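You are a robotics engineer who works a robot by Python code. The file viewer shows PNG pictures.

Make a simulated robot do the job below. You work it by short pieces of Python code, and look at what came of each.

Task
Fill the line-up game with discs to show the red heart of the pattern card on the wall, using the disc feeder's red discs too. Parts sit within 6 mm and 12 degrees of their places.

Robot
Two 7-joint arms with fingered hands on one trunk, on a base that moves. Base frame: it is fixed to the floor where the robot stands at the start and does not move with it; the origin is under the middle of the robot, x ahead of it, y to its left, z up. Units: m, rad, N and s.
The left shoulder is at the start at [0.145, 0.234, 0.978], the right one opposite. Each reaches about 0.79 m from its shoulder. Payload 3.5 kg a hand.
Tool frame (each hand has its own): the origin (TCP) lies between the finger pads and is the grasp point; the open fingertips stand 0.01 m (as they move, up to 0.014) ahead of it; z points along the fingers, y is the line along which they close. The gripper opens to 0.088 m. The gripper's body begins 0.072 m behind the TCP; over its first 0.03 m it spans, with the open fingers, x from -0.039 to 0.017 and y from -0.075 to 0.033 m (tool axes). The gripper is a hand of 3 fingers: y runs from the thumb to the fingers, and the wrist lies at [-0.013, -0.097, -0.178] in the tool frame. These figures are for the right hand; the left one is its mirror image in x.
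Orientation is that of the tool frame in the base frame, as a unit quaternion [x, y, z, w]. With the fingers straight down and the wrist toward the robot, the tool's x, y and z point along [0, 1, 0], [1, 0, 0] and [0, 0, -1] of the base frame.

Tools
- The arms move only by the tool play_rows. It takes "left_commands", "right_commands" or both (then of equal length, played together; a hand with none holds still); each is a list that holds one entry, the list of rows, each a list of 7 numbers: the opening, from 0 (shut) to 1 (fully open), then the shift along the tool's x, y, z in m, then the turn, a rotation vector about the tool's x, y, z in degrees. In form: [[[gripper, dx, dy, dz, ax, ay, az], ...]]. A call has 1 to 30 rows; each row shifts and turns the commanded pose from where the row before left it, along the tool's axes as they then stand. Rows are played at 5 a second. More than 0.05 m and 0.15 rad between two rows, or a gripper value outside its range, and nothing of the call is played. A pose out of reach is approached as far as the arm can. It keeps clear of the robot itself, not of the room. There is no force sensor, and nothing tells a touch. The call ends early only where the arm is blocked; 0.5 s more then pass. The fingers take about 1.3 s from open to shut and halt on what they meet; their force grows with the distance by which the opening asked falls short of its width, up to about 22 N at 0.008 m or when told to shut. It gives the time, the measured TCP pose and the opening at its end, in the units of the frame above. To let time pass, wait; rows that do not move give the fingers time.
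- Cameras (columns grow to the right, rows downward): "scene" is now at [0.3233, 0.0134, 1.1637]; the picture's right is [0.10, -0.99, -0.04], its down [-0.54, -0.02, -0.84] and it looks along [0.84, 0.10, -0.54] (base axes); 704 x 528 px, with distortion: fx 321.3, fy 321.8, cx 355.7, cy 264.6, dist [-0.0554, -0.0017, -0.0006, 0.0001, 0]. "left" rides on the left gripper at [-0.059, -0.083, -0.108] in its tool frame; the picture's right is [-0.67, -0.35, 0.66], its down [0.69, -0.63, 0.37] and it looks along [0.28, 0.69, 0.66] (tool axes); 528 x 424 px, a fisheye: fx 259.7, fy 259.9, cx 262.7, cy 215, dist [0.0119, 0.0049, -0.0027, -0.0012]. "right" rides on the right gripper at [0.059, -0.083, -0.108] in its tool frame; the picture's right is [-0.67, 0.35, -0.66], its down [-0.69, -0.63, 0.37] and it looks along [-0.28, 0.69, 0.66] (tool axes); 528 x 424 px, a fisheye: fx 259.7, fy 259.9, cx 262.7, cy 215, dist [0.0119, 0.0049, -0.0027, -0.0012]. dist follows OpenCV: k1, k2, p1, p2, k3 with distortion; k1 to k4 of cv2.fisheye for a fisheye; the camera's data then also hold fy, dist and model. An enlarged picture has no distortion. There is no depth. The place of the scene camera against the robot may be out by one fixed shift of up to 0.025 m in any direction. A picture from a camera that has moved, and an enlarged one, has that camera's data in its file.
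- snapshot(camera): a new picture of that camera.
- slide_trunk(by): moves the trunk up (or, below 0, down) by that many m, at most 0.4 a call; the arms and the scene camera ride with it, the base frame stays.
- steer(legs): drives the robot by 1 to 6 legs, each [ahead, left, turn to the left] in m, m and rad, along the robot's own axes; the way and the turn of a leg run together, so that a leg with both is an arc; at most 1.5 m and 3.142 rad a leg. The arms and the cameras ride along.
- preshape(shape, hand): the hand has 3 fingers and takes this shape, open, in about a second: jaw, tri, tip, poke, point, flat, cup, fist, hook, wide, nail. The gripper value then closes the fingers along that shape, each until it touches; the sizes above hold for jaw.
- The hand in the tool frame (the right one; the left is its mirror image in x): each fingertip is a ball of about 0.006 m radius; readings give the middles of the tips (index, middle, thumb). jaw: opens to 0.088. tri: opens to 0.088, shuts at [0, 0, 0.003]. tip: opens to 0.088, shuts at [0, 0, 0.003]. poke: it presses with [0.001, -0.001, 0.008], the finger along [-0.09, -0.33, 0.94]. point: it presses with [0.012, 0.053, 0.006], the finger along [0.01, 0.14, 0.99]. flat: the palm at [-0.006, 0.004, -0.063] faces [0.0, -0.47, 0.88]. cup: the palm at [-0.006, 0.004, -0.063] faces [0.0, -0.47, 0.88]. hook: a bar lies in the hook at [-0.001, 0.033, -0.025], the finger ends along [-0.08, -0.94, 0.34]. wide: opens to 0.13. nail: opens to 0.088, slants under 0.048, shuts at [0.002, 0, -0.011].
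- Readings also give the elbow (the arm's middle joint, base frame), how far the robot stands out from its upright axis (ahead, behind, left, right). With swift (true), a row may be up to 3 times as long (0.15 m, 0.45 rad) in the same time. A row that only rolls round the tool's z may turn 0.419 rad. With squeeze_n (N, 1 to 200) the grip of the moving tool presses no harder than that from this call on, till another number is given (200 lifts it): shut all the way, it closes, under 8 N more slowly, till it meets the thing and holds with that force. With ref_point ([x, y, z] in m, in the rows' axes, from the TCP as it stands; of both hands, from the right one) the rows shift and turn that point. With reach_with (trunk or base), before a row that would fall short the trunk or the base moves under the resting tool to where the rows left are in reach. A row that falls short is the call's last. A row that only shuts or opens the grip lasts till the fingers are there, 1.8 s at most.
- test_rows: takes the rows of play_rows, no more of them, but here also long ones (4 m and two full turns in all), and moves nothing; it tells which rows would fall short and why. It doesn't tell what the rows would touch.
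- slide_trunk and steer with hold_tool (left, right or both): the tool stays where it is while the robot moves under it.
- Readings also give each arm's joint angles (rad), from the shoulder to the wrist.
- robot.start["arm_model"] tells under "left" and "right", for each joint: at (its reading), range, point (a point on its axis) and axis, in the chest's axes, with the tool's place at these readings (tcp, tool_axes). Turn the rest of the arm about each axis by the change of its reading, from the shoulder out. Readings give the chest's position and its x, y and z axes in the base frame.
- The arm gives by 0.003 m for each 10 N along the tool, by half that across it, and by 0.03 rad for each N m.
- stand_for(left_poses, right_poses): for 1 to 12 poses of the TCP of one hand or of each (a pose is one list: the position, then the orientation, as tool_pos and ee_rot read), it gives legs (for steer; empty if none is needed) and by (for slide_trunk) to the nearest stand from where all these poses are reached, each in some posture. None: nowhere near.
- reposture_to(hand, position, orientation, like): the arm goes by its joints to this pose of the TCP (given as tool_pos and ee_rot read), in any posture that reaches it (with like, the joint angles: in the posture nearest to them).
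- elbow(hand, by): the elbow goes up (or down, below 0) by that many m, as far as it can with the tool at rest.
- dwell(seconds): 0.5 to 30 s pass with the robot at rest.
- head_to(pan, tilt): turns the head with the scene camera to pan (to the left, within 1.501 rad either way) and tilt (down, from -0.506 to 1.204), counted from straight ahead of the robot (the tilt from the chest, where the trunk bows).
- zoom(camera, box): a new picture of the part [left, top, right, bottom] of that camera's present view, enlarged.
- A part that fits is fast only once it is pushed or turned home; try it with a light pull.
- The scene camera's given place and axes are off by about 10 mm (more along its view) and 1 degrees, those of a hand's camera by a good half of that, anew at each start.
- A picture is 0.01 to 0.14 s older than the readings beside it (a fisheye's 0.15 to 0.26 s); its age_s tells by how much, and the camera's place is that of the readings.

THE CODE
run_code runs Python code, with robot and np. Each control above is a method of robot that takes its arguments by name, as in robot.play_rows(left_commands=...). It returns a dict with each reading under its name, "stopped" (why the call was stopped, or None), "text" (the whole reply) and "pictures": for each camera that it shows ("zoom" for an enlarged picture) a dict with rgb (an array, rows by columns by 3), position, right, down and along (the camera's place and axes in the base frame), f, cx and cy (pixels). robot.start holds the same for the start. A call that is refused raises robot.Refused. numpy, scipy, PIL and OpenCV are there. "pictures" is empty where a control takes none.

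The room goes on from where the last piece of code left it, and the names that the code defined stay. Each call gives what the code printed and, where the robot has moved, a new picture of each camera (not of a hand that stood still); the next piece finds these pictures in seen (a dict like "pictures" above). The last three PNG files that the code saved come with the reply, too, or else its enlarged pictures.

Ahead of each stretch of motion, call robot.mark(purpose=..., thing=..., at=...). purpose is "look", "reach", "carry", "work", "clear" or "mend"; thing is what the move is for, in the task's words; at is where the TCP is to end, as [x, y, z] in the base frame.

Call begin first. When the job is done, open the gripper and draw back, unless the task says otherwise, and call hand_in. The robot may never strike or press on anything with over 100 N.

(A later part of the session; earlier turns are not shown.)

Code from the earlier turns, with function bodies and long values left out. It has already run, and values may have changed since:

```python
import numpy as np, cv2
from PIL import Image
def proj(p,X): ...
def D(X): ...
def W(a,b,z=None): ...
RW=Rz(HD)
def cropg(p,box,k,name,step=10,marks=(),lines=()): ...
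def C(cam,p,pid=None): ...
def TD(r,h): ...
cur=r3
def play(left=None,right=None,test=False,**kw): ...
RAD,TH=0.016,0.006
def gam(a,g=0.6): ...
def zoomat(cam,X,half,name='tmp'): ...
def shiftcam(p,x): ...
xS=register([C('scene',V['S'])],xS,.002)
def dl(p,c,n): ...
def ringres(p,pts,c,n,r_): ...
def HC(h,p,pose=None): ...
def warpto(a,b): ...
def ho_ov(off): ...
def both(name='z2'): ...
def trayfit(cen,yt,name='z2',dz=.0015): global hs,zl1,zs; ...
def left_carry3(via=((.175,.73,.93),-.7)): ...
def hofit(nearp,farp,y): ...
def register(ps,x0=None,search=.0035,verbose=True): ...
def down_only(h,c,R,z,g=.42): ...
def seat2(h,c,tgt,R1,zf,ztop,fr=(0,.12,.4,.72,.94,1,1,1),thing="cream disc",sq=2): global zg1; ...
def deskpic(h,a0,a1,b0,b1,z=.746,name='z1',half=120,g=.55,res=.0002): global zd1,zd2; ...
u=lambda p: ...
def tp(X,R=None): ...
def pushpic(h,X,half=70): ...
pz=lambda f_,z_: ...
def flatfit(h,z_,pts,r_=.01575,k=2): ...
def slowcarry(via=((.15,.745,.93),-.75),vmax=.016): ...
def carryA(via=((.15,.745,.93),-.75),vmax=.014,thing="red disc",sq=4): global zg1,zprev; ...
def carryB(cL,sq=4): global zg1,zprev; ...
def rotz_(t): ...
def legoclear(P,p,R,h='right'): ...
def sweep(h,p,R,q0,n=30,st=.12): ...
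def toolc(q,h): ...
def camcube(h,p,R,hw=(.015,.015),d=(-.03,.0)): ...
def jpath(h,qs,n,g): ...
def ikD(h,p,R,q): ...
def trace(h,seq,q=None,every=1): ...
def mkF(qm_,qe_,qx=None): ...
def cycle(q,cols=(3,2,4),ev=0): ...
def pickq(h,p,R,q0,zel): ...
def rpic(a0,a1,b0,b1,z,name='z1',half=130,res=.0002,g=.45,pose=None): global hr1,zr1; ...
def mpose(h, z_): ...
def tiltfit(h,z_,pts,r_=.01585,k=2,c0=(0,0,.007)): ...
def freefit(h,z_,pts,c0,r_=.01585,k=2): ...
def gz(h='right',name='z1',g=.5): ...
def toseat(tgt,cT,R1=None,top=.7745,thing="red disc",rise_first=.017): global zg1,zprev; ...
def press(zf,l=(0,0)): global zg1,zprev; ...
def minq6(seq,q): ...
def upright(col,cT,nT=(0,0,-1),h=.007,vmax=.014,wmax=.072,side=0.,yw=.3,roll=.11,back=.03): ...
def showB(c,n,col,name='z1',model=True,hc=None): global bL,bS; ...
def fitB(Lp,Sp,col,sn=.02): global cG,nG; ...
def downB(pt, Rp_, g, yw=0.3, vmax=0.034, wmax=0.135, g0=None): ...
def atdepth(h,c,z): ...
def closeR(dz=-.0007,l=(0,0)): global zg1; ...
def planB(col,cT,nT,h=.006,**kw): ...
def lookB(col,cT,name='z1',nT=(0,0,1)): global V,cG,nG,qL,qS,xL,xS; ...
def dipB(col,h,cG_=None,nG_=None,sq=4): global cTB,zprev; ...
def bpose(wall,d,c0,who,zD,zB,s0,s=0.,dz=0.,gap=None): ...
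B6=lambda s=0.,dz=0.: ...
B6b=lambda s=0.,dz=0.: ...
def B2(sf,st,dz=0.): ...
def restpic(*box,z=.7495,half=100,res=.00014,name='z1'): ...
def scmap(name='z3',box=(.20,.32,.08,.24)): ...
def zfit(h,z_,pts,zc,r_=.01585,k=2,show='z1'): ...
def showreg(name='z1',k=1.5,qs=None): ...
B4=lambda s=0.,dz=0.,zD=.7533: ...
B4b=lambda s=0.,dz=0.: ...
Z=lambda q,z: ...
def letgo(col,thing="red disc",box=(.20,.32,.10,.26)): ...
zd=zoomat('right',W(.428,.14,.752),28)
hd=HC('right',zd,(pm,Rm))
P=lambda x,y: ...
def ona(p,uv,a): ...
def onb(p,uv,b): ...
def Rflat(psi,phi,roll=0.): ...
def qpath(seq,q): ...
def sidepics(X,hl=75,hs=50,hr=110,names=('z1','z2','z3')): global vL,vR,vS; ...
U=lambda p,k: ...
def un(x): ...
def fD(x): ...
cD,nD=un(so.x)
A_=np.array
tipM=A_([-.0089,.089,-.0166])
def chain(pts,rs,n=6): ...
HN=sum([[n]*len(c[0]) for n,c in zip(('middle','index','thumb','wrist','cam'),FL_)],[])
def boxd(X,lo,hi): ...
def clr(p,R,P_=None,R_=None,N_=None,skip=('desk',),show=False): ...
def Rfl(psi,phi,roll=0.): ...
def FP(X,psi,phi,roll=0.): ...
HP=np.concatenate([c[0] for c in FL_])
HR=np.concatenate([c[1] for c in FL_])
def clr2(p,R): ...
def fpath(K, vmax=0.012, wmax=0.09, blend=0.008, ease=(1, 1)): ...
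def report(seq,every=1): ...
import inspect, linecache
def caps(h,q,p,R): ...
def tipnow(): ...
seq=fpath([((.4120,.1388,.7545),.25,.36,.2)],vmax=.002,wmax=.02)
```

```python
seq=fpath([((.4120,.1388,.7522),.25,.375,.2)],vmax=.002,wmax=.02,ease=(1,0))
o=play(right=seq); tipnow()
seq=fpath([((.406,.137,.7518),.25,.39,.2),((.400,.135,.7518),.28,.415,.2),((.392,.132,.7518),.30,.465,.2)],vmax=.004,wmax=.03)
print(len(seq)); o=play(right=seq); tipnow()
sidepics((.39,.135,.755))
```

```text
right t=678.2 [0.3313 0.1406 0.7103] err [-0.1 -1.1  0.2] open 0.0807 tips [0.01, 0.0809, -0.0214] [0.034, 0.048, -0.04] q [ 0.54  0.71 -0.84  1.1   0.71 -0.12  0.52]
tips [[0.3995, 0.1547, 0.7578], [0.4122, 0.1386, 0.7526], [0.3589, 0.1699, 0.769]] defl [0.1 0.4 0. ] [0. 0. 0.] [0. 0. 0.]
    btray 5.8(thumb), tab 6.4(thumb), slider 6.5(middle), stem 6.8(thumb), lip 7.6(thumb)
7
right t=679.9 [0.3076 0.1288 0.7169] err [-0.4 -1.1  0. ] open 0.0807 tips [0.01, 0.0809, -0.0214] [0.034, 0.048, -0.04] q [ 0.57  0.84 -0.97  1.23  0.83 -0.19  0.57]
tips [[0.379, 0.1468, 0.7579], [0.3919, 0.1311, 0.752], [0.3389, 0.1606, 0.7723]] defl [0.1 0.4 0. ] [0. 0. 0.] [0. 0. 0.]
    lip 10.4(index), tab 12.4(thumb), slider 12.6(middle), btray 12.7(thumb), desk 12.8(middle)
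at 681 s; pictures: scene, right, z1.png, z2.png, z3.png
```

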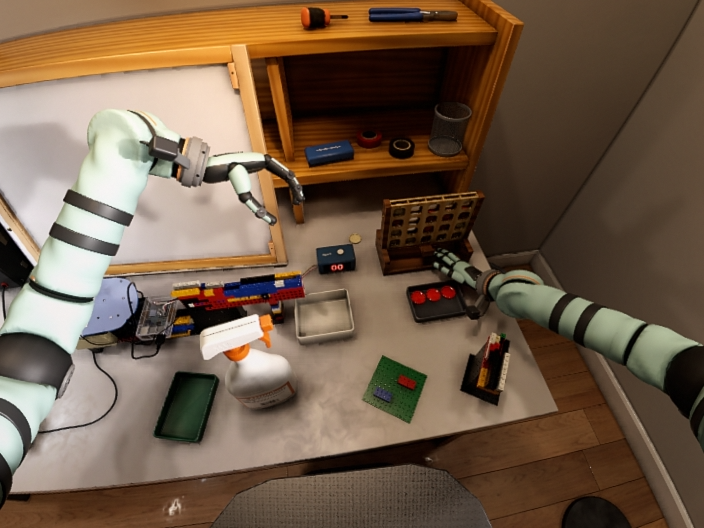

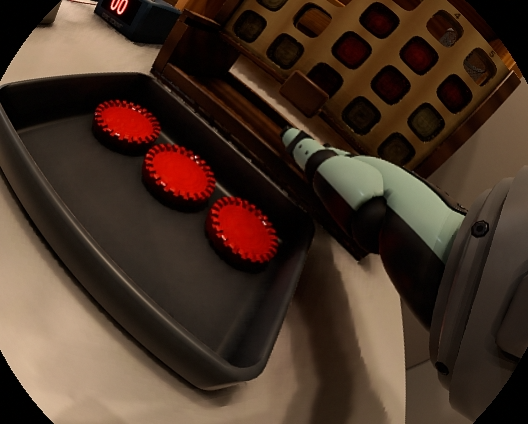

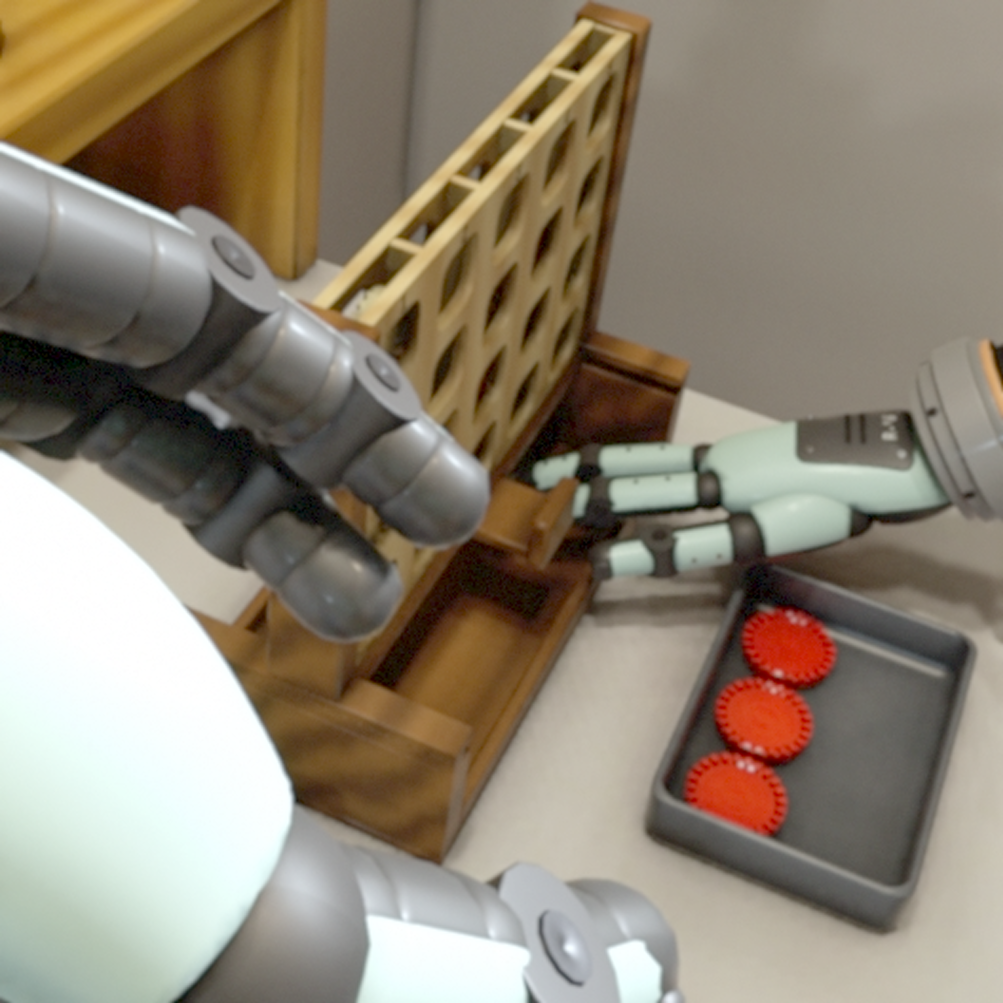

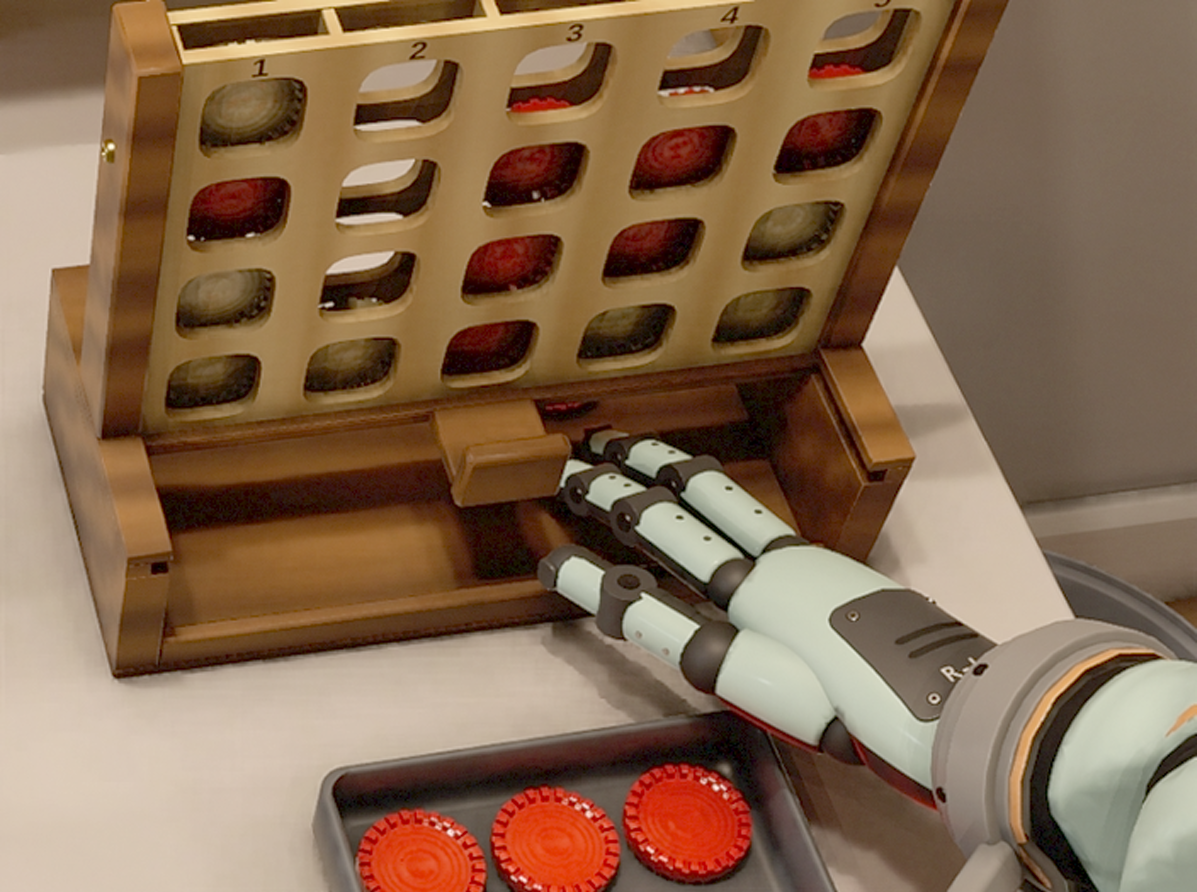

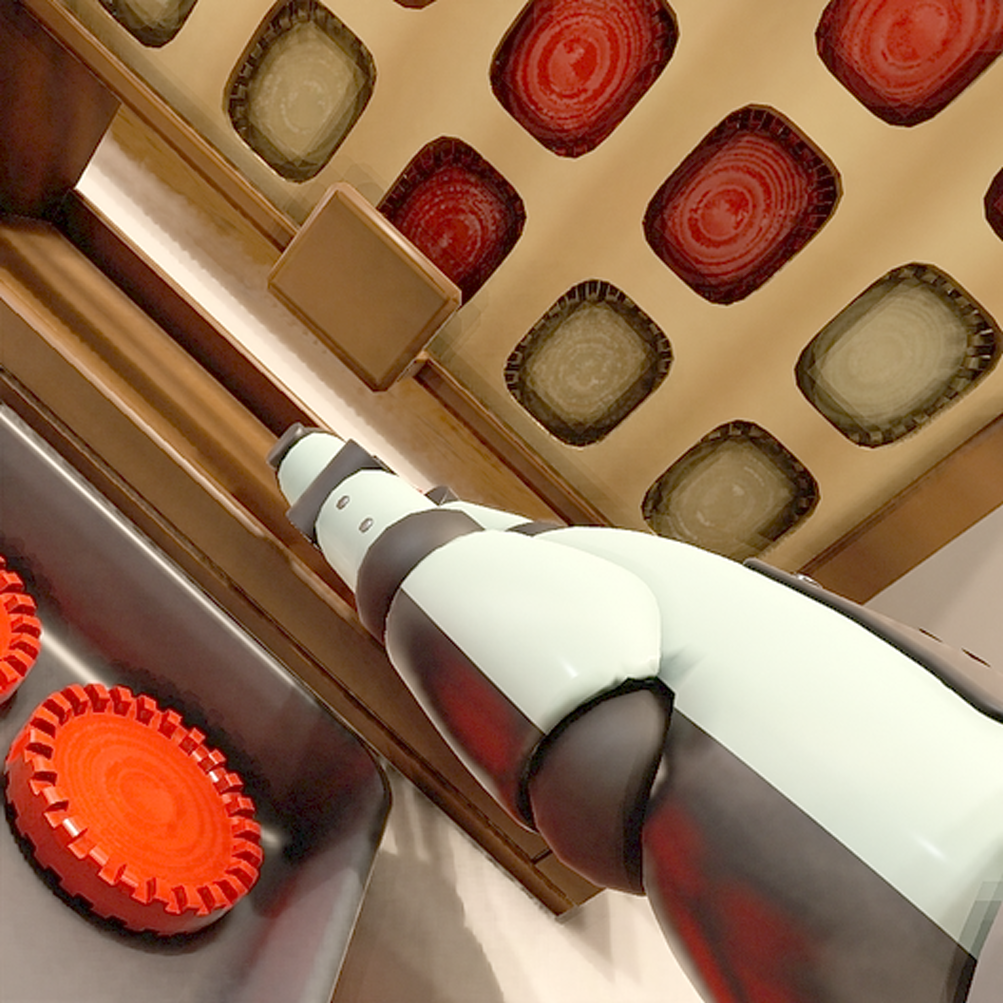

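```python
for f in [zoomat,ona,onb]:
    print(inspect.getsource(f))
vS2=zoomat('scene',W(.405,.135,.75),16)
im=cv2.resize(gam(vS2['rgb'],.4),None,fx=1.8,fy=1.8,interpolation=cv2.INTER_CUBIC); Image.fromarray(im).save('z1.png')
print(vS2['rgb'].shape,{k:v for k,v in vS2.items() if k!='rgb'}, np.round(D(np.array(vS2['position'])),4))
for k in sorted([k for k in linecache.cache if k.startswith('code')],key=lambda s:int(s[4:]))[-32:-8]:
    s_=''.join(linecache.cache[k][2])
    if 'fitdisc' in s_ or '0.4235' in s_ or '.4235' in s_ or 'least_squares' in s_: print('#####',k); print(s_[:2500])
```

```text
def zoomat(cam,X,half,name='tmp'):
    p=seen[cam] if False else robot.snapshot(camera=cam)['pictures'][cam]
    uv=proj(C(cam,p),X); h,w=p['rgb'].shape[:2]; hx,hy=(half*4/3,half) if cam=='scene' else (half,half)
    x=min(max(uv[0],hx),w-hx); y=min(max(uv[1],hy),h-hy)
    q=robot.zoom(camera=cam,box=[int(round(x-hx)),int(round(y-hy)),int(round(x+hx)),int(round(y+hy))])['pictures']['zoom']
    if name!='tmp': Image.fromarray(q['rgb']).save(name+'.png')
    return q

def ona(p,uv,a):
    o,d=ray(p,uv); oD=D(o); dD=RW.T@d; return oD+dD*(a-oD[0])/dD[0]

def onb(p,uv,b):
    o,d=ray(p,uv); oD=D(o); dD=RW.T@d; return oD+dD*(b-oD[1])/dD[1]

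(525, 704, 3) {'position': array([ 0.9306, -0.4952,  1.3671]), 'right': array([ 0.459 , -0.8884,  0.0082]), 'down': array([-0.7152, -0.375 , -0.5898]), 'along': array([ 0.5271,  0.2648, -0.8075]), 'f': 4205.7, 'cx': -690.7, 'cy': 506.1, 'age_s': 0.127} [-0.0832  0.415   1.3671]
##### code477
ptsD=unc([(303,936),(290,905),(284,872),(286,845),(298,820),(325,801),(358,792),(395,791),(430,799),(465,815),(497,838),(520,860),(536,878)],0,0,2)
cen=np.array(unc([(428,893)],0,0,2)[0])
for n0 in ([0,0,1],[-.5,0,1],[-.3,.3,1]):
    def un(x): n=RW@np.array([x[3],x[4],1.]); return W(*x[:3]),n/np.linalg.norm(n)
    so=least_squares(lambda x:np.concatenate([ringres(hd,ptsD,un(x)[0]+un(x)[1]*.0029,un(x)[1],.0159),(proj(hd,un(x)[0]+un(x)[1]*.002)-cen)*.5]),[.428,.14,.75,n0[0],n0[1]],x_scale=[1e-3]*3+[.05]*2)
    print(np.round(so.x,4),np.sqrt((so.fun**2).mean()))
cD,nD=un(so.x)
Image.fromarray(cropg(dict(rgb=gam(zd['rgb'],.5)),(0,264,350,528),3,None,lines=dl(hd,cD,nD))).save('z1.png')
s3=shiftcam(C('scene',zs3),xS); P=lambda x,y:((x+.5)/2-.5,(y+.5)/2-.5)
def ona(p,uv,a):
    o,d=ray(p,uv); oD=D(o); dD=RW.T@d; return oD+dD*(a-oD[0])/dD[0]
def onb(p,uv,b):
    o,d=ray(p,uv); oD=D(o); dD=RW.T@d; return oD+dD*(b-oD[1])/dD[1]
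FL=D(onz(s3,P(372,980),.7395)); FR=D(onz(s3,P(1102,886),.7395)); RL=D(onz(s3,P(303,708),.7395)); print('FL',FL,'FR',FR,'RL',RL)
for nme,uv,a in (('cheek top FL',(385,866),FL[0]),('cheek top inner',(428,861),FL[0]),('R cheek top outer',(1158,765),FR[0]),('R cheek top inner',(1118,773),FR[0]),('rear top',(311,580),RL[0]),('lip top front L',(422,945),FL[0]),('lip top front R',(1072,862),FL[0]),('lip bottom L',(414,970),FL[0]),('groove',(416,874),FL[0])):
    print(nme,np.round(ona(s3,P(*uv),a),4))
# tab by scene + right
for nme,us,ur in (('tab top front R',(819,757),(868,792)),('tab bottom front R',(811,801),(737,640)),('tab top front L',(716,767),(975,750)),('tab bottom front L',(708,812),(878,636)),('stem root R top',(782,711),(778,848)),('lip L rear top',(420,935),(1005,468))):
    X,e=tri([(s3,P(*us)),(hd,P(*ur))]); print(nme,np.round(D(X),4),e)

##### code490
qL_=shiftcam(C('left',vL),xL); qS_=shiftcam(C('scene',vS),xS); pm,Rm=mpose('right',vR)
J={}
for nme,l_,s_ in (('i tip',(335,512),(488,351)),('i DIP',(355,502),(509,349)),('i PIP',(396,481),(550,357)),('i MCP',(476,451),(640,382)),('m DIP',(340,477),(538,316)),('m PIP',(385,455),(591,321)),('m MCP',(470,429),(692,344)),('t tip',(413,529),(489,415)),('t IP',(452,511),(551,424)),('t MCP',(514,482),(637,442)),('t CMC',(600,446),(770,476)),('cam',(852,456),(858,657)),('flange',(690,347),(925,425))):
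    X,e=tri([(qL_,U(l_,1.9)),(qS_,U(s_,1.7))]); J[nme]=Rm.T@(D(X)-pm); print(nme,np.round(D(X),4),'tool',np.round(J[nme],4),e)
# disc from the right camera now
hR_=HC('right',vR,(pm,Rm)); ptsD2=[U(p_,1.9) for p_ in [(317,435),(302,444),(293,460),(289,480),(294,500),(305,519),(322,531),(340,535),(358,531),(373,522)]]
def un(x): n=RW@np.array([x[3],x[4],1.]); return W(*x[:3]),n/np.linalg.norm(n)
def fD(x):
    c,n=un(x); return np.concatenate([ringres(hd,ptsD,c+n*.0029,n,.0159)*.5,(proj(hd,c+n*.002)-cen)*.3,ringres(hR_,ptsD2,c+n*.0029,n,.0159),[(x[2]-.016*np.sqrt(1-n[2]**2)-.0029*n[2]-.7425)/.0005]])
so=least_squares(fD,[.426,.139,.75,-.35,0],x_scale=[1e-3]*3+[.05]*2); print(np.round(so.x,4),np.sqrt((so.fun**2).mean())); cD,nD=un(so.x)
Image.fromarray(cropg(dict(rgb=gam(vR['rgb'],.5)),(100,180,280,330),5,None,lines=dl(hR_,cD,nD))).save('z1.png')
at 681 s; pictures: z1.png
```

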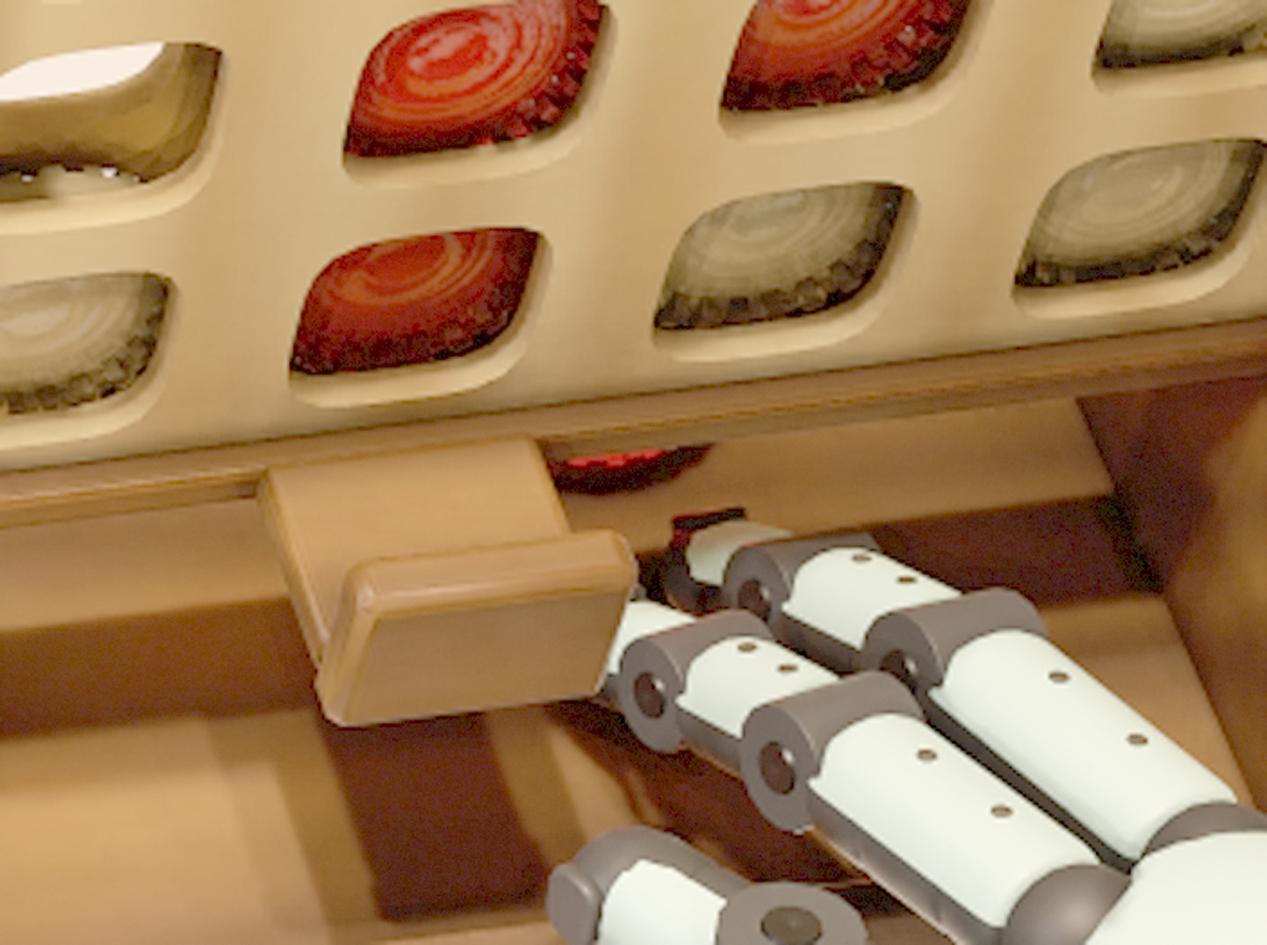

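```python
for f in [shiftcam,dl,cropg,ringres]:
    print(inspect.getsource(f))
print(xS, np.round(D(cD),4), np.round(RW.T@nD,3))
s_=shiftcam(C('scene',vS2),xS)
p,R=TD(cur,'right'); t=p+np.array(cur['right_fingertips'])@R.T
def ball(c,X,r=.006):
    o=np.array(c['position']) if 'position' in c else c['p']; v=W(*X)-o; v/=np.linalg.norm(v); e1=np.cross(v,[0,0,1.]); e1/=np.linalg.norm(e1); e2=np.cross(v,e1)
    return [proj(c,W(*X)+r*(np.cos(a)*e1+np.sin(a)*e2)) for a in np.linspace(0,6.283,40)]
print(s_.keys())
L_=dl(s_,cD,nD)
print(type(L_),len(L_),np.array(L_[0]).shape if not isinstance(L_[0],tuple) else [type(x) for x in L_[0]])
Image.fromarray(cropg(dict(rgb=gam(vS2['rgb'],.4)),(250,200,500,400),5,None,lines=list(L_)+[ball(s_,t[1]),ball(s_,t[0]),ball(s_,(.4122,.1386,.7526))])).save('z1.png')
```

```text
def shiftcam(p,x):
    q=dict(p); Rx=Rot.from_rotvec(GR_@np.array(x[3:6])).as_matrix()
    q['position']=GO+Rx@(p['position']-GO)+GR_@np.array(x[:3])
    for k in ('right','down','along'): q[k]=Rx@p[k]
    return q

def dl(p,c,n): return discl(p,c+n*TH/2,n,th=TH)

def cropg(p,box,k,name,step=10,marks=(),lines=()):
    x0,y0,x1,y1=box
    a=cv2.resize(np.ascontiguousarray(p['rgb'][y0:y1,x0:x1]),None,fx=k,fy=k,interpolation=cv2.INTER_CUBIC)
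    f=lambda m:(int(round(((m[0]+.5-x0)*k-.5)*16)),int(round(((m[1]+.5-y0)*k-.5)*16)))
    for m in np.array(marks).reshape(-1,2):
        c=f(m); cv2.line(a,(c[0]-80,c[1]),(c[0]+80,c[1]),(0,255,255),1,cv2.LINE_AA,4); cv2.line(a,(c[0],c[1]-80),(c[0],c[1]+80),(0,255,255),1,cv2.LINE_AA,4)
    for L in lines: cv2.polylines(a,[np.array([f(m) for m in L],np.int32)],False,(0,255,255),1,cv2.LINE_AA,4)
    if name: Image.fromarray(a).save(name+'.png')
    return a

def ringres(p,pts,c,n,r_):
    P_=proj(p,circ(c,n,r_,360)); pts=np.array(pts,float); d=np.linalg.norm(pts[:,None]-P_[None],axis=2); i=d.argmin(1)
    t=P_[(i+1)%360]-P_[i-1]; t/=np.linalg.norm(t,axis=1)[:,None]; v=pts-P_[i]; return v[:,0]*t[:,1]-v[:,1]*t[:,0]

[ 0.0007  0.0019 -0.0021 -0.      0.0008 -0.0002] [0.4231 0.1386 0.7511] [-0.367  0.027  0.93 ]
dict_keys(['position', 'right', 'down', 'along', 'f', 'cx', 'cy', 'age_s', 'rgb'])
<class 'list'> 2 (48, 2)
at 681 s; pictures: z1.png
```

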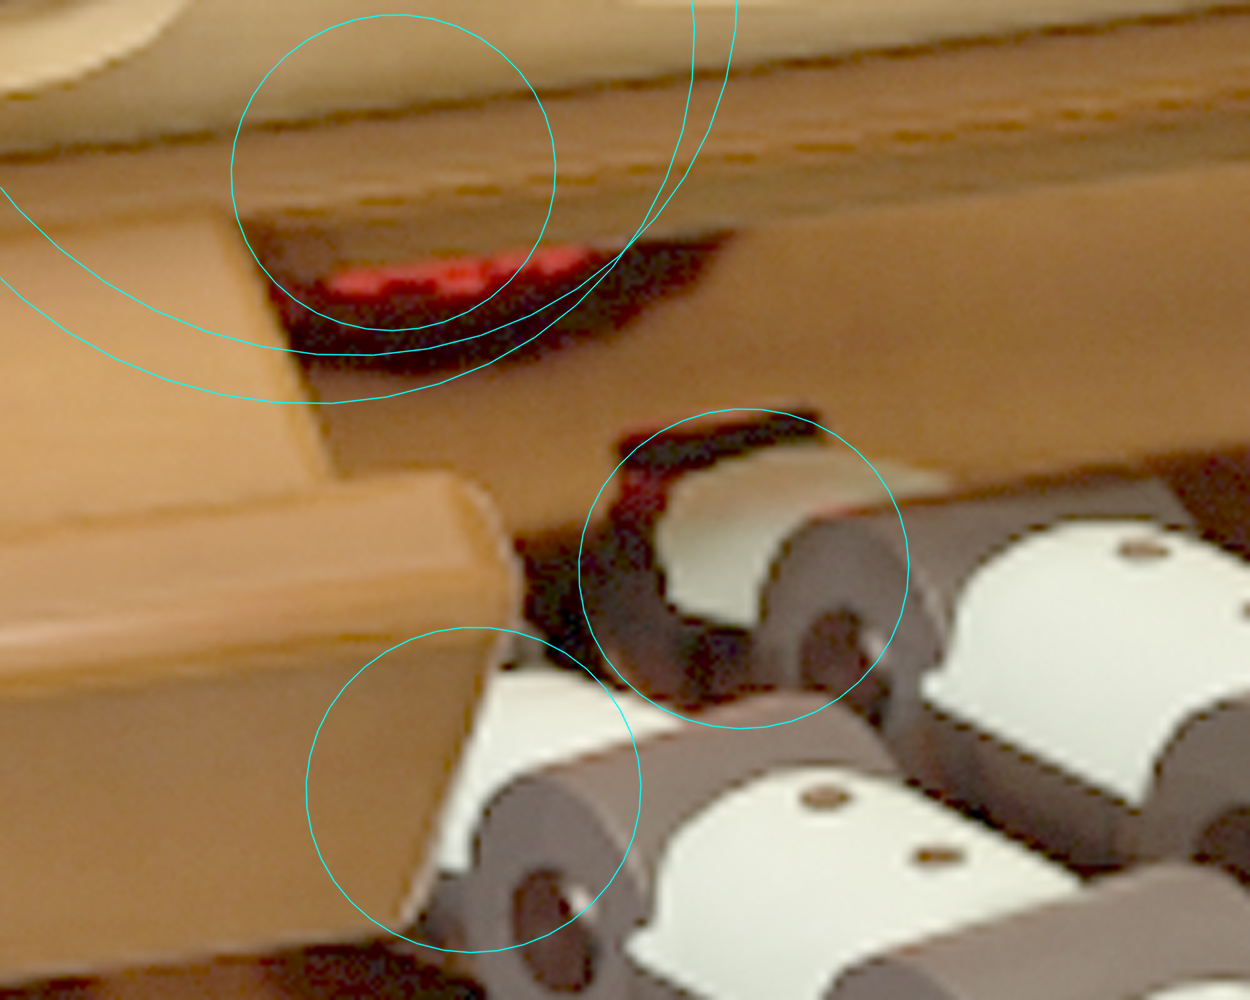

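```python
robot.mark(purpose='mend',thing='floor of the catch tray (light touch to measure its height)',at=[float(v) for v in W(*FP((.392,.132,.7475),.3,.465,.2)[0])])
for z in (.7485,.7465):
    o=play(right=fpath([((.392,.132,z),.30,.465,.2)],vmax=.002,wmax=.02)); tipnow()
```

```text
right t=682.0 [0.3071 0.1305 0.7141] err [-0.9  0.6  0.5] open 0.0807 tips [0.01, 0.0809, -0.0214] [0.034, 0.048, -0.04] q [ 0.57  0.83 -0.97  1.21  0.83 -0.18  0.56]
tips [[0.3784, 0.1487, 0.7552], [0.3912, 0.1326, 0.7493], [0.3383, 0.1625, 0.7695]] defl [-0.3  0.2 -0.1] [0. 0. 0.] [0. 0. 0.]
    lip 7.7(index), btray 9.8(thumb), desk 10.1(middle), tab 14.9(thumb), slider 15.2(middle)
right t=683.0 [0.308  0.1292 0.7133] err [-0.  -0.7  1.7] open 0.0807 tips [0.01, 0.0809, -0.0214] [0.034, 0.048, -0.04] q [ 0.58  0.83 -0.98  1.21  0.83 -0.17  0.56]
tips [[0.3791, 0.1474, 0.7547], [0.3931, 0.1325, 0.7497], [0.339, 0.1612, 0.7688]] defl [ 0.8  1.6 -0.4] [0. 0. 0.] [0. 0. 0.]
    lip 7.4(index), btray 9.1(thumb), desk 9.6(middle), tab 14.9(thumb), slider 15.4(middle)
at 683 s; pictures: scene, right
```

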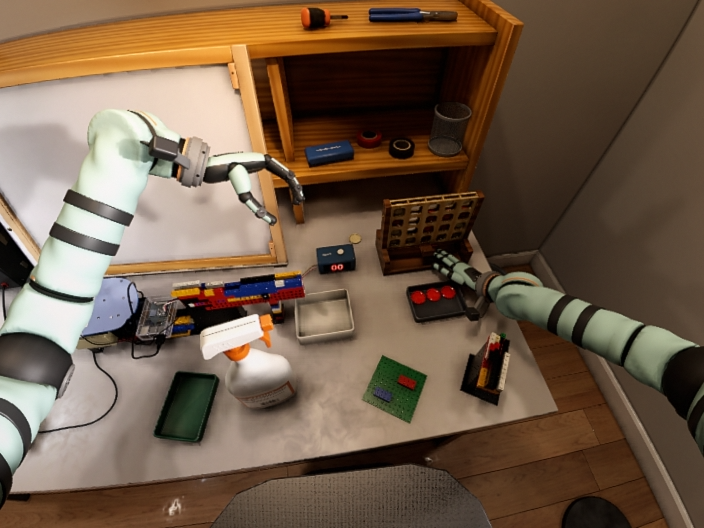

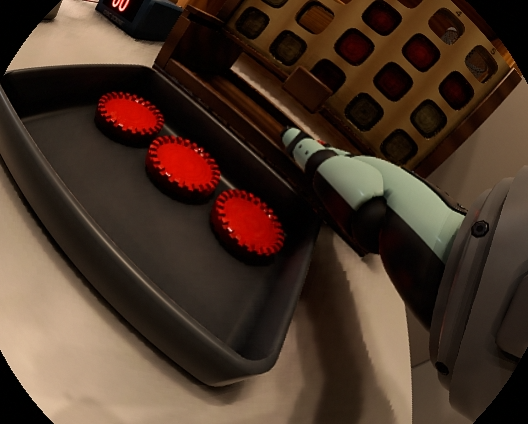

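```python
s_=shiftcam(C('scene',vS2),xS)
for uv in ((1080,400),(1115,490),(1160,598),(1210,715),(1262,830)):
    print(uv,np.round(onb(s_,U(uv,1.8),.0815),4))
vS3=zoomat('scene',W(.41,.137,.747),8)
Image.fromarray(cv2.resize(gam(vS3['rgb'],.35),None,fx=1.6,fy=1.6,interpolation=cv2.INTER_CUBIC)).save('z1.png')
vR3=zoomat('right',W(.41,.19,.75),55); pm,Rm=mpose('right',vR3); h3=HC('right',vR3,(pm,Rm))
Image.fromarray(cropg(dict(rgb=gam(vR3['rgb'],.4)),(0,0,528,528),2,None,lines=dl(h3,cD,nD))).save('z2.png')
Image.fromarray(cropg(dict(rgb=gam(zd['rgb'],.5)),(0,200,400,528),3,None,lines=dl(hd,cD,nD))).save('z3.png')
```

```text
(1080, 400) [0.4145 0.0815 0.7429]
(1115, 490) [0.4026 0.0815 0.7419]
(1160, 598) [0.3881 0.0815 0.7414]
(1210, 715) [0.3725 0.0815 0.7411]
(1262, 830) [0.3571 0.0815 0.7413]
at 687 s; pictures: z1.png, z2.png, z3.png
```

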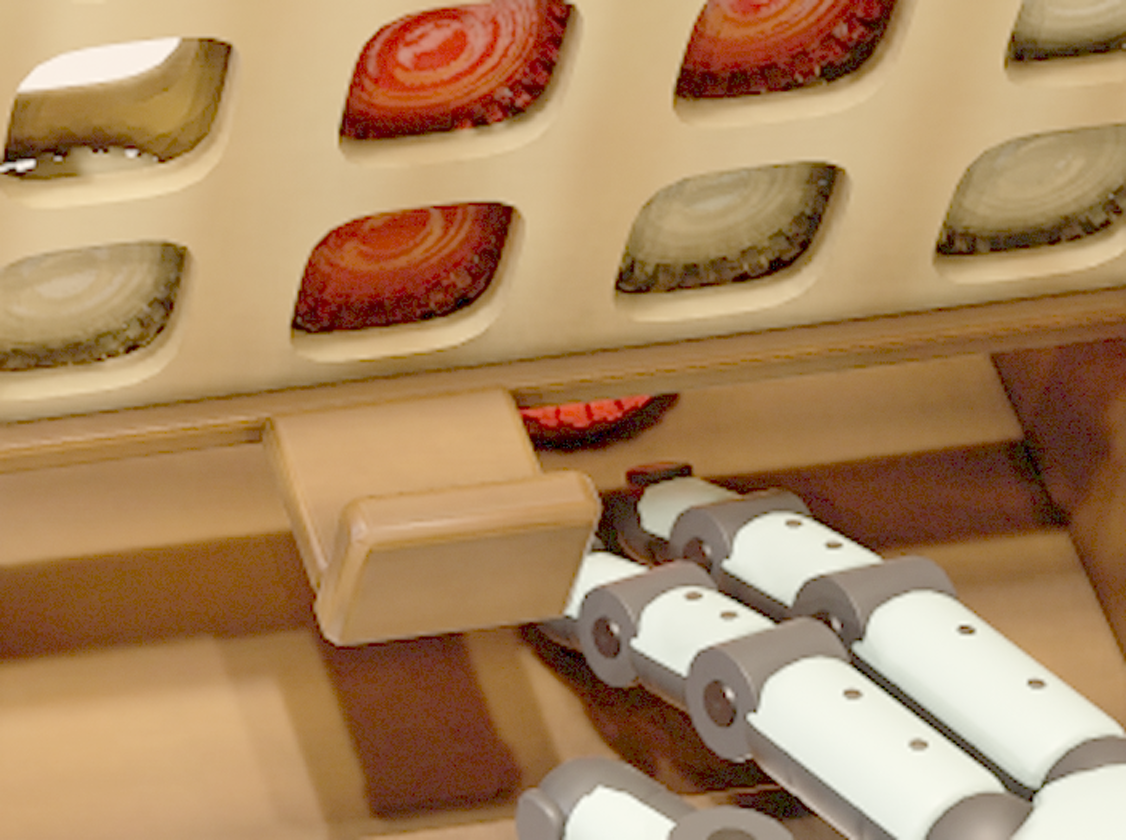

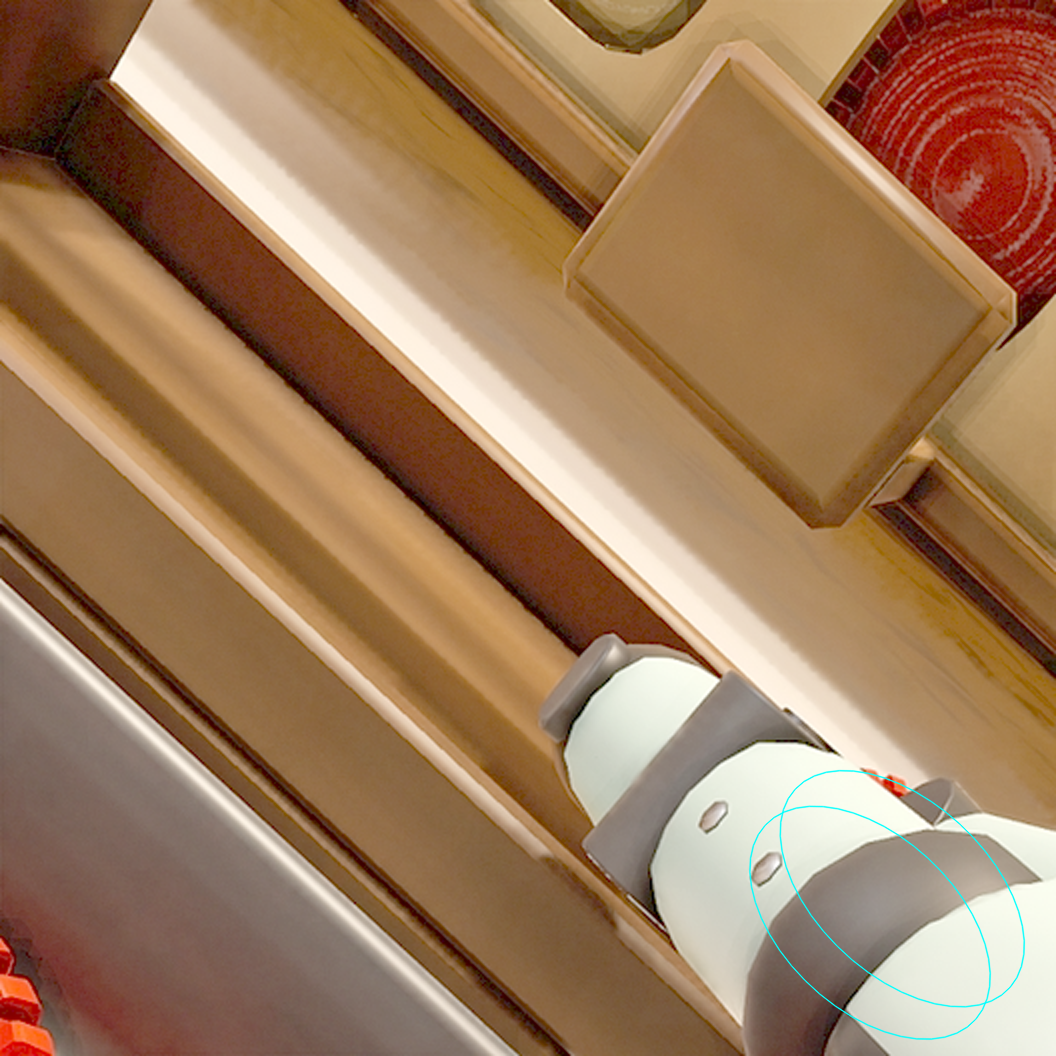

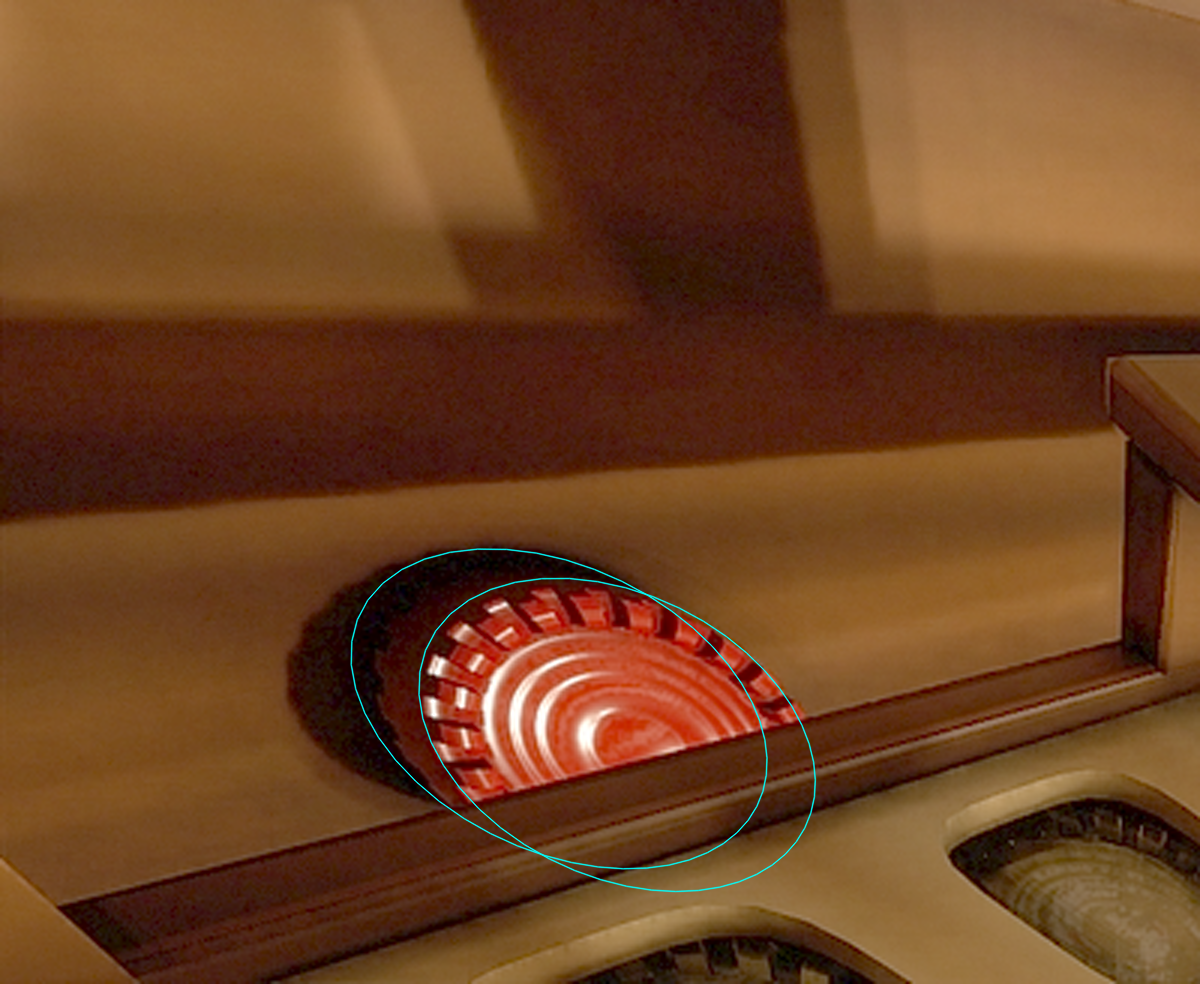

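```python
print(TH)
for X in ((.400,.136,.7595),(.406,.1375,.7595),(.4125,.1386,.7595),(.411,.1383,.756),(.405,.137,.753)):
    best=sorted([(clr2(*FP(X,ps,ph,ro)[:2]),ps,ph,ro) for ps in (.1,.15,.2,.25,.32,.4) for ph in np.arange(.24,.45,.01) for ro in (.0,.1,.2,.3)],reverse=True)[:2]
    for b_ in best: print(X,np.round(b_,4).tolist(),end=''); clr(*FP(X,*b_[1:])[:2],show=True)
```

```text
0.006
(0.4, 0.136, 0.7595) [0.0065, 0.4, 0.28, 0.3]    btray 5.2(thumb), tab 6.5(thumb), slider 6.9(middle), stem 7.2(thumb), lip 13.1(middle)
(0.4, 0.136, 0.7595) [0.0064, 0.25, 0.31, 0.2]    btray 5.1(thumb), slider 6.4(middle), tab 7.0(thumb), stem 7.4(thumb), lip 11.4(thumb)
(0.406, 0.1375, 0.7595) [0.0046, 0.2, 0.3, 0.2]    btray 3.8(thumb), slider 4.6(middle), tab 5.2(thumb), stem 5.4(thumb), lego 7.4(wrist)
(0.406, 0.1375, 0.7595) [0.0046, 0.32, 0.29, 0.2]    btray 2.6(thumb), slider 4.7(middle), tab 6.7(thumb), stem 6.9(thumb), lip 10.3(thumb)
(0.4125, 0.1386, 0.7595) [0.0033, 0.4, 0.27, 0.2]    btray 1.4(thumb), slider 3.3(middle), tab 6.6(thumb), stem 6.7(thumb), lip 9.0(thumb)
(0.4125, 0.1386, 0.7595) [0.0032, 0.15, 0.28, 0.2]    btray 1.3(thumb), slider 3.2(middle), stem 3.9(index), tab 3.9(index), lego 5.3(wrist)
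(0.411, 0.1383, 0.756) [0.0052, 0.4, 0.32, 0.2]    btray 3.4(thumb), slider 5.2(middle), tab 7.8(thumb), stem 8.0(thumb), lip 8.3(thumb)
(0.411, 0.1383, 0.756) [0.0051, 0.2, 0.33, 0.2]    btray 4.1(thumb), slider 5.1(middle), tab 5.4(thumb), stem 5.6(thumb), lip 8.9(thumb)
(0.405, 0.137, 0.753) [0.008, 0.25, 0.38, 0.2]    btray 6.8(thumb), tab 8.0(thumb), slider 8.0(middle), lip 8.2(thumb), stem 8.4(thumb)
(0.405, 0.137, 0.753) [0.0078, 0.2, 0.37, 0.2]    btray 5.8(thumb), lip 7.8(thumb), tab 8.0(thumb), stem 8.3(thumb), slider 8.5(middle)
at 687 s; pictures: none, as the robot has not moved
```

```python
robot.mark(purpose='mend',thing='red disc in the catch tray of the line-up game',at=[float(v) for v in W(*FP((.4125,.1386,.7595),.32,.285,.2)[0])])
seq=fpath([((.393,.133,.755),.31,.40,.2),((.398,.1355,.7595),.32,.325,.2),((.405,.1375,.7600),.32,.295,.2)],vmax=.005,wmax=.04,blend=.003)
report(seq)
o=play(right=seq); tipnow(); print('elbow',np.round(D(np.array(cur['right_elbow'])),3))
```

```text
0 [0.3922 0.1322 0.748 ]    lip 6.7(index), btray 8.0(thumb), desk 8.7(middle), tab 15.4(thumb), stem 16.0(thumb)
1 [0.3927 0.1327 0.7521]    btray 9.3(thumb), lip 9.4(index), desk 12.5(middle), slider 13.0(middle), tab 13.4(thumb)
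2 [0.394  0.1335 0.7557]    btray 9.8(thumb), slider 10.2(middle), tab 11.4(thumb), lip 11.6(thumb), stem 12.1(thumb)
3 [0.3964 0.1347 0.7581]    slider 7.9(middle), btray 8.6(thumb), tab 9.7(thumb), stem 10.4(thumb), lip 11.9(thumb)
4 [0.3997 0.136  0.7595]    slider 6.1(middle), btray 6.3(thumb), tab 7.8(thumb), stem 8.4(thumb), lip 11.8(thumb)
5 [0.4036 0.1371 0.7599]    btray 4.4(thumb), slider 4.7(middle), tab 6.4(thumb), stem 6.8(thumb), lip 11.4(thumb)
6 [0.405  0.1375 0.76  ]    btray 3.7(thumb), slider 4.3(middle), tab 6.2(thumb), stem 6.5(thumb), lip 11.1(thumb)
right 7 rows lego 0.005 margin 1.05 dq 0.06 err 0.0002 [ 0.57  0.77 -0.99  1.08  0.73  0.1   0.48] elbow [-0.04  0.01  1.  ]
right t=688.9 [0.3282 0.1371 0.712 ] err [0.4 1.2 0.1] open 0.0807 tips [0.01, 0.0809, -0.0214] [0.034, 0.048, -0.04] q [ 0.6   0.77 -1.02  1.07  0.76  0.1   0.47]
tips [[0.3919, 0.1546, 0.7643], [0.4062, 0.1406, 0.7591], [0.3497, 0.1668, 0.7729]] defl [0.9 0.5 0.9] [0. 0. 0.] [0. 0. 0.]
    btray 4.2(thumb), slider 4.3(middle), tab 6.2(thumb), stem 6.5(thumb), lip 10.9(thumb)
elbow [-0.044  0.007  1.007]
at 689 s; pictures: scene, right
```

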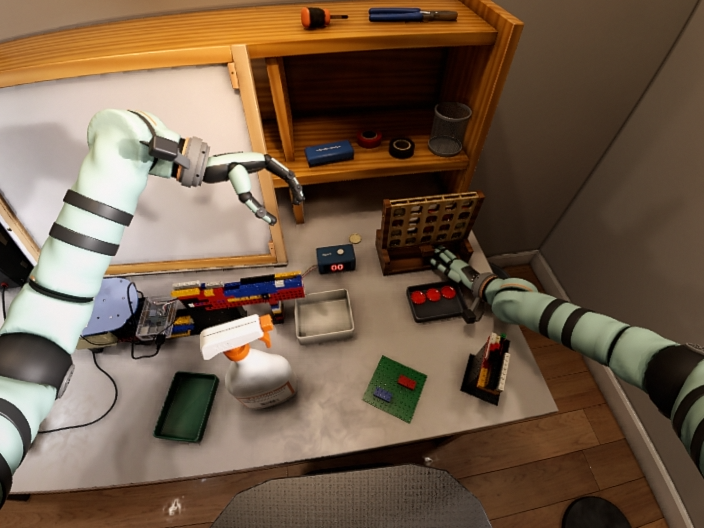

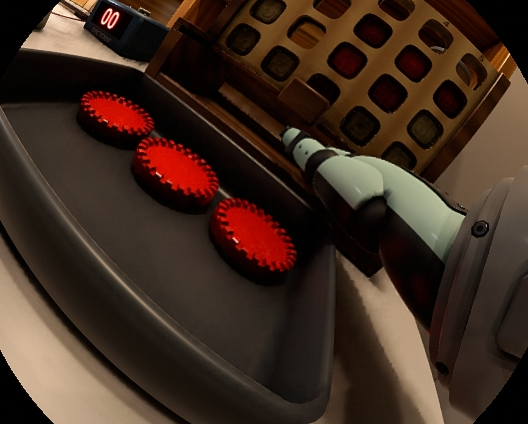

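```python
vS4=zoomat('scene',W(.39,.137,.77),16)
Image.fromarray(cv2.resize(gam(vS4['rgb'],.4),None,fx=1.6,fy=1.6,interpolation=cv2.INTER_CUBIC)).save('z1.png')
vL4=zoomat('left',W(.37,.137,.775),36)
Image.fromarray(cv2.resize(gam(vL4['rgb'],.45),None,fx=2,fy=2,interpolation=cv2.INTER_CUBIC)).save('z2.png')
vR4=zoomat('right',W(.38,.14,.78),50); pm,Rm=mpose('right',vR4); h4=HC('right',vR4,(pm,Rm))
X=pm+HP@Rm.T; ms=[i for i in range(len(HN)) if HN[i]=='middle']
print(np.round(np.c_[X[ms],HR[ms]],4)[::3])
ln=lambda c,P,Q:proj(c,np.array([W(*(A_(P)*(1-t)+A_(Q)*t)) for t in np.linspace(0,1,12)]))
Image.fromarray(cropg(dict(rgb=gam(vR4['rgb'],.4)),(0,0,528,528),2,None,lines=[ln(h4,(.381,.08,.785),(.381,.16,.785)),ln(h4,(.41,.08,.785),(.41,.16,.785)),ln(h4,(.353,.161,.785),(.381,.161,.785)),ln(h4,(.353,.161,.785),(.353,.189,.785))]+[ball(h4,X[i],HR[i]) for i in ms[::3]])).save('z3.png')
```

```text
[[0.4059 0.1382 0.7587 0.0063]
 [0.3997 0.1357 0.7627 0.0072]
 [0.3956 0.1341 0.7653 0.0078]
 [0.3825 0.1297 0.7701 0.0084]
 [0.3738 0.1267 0.7733 0.0088]
 [0.3511 0.1196 0.7784 0.0101]
 [0.336  0.1148 0.7818 0.011 ]
 [0.2871 0.0974 0.7872 0.0176]]
at 689 s; pictures: z1.png, z2.png, z3.png
```

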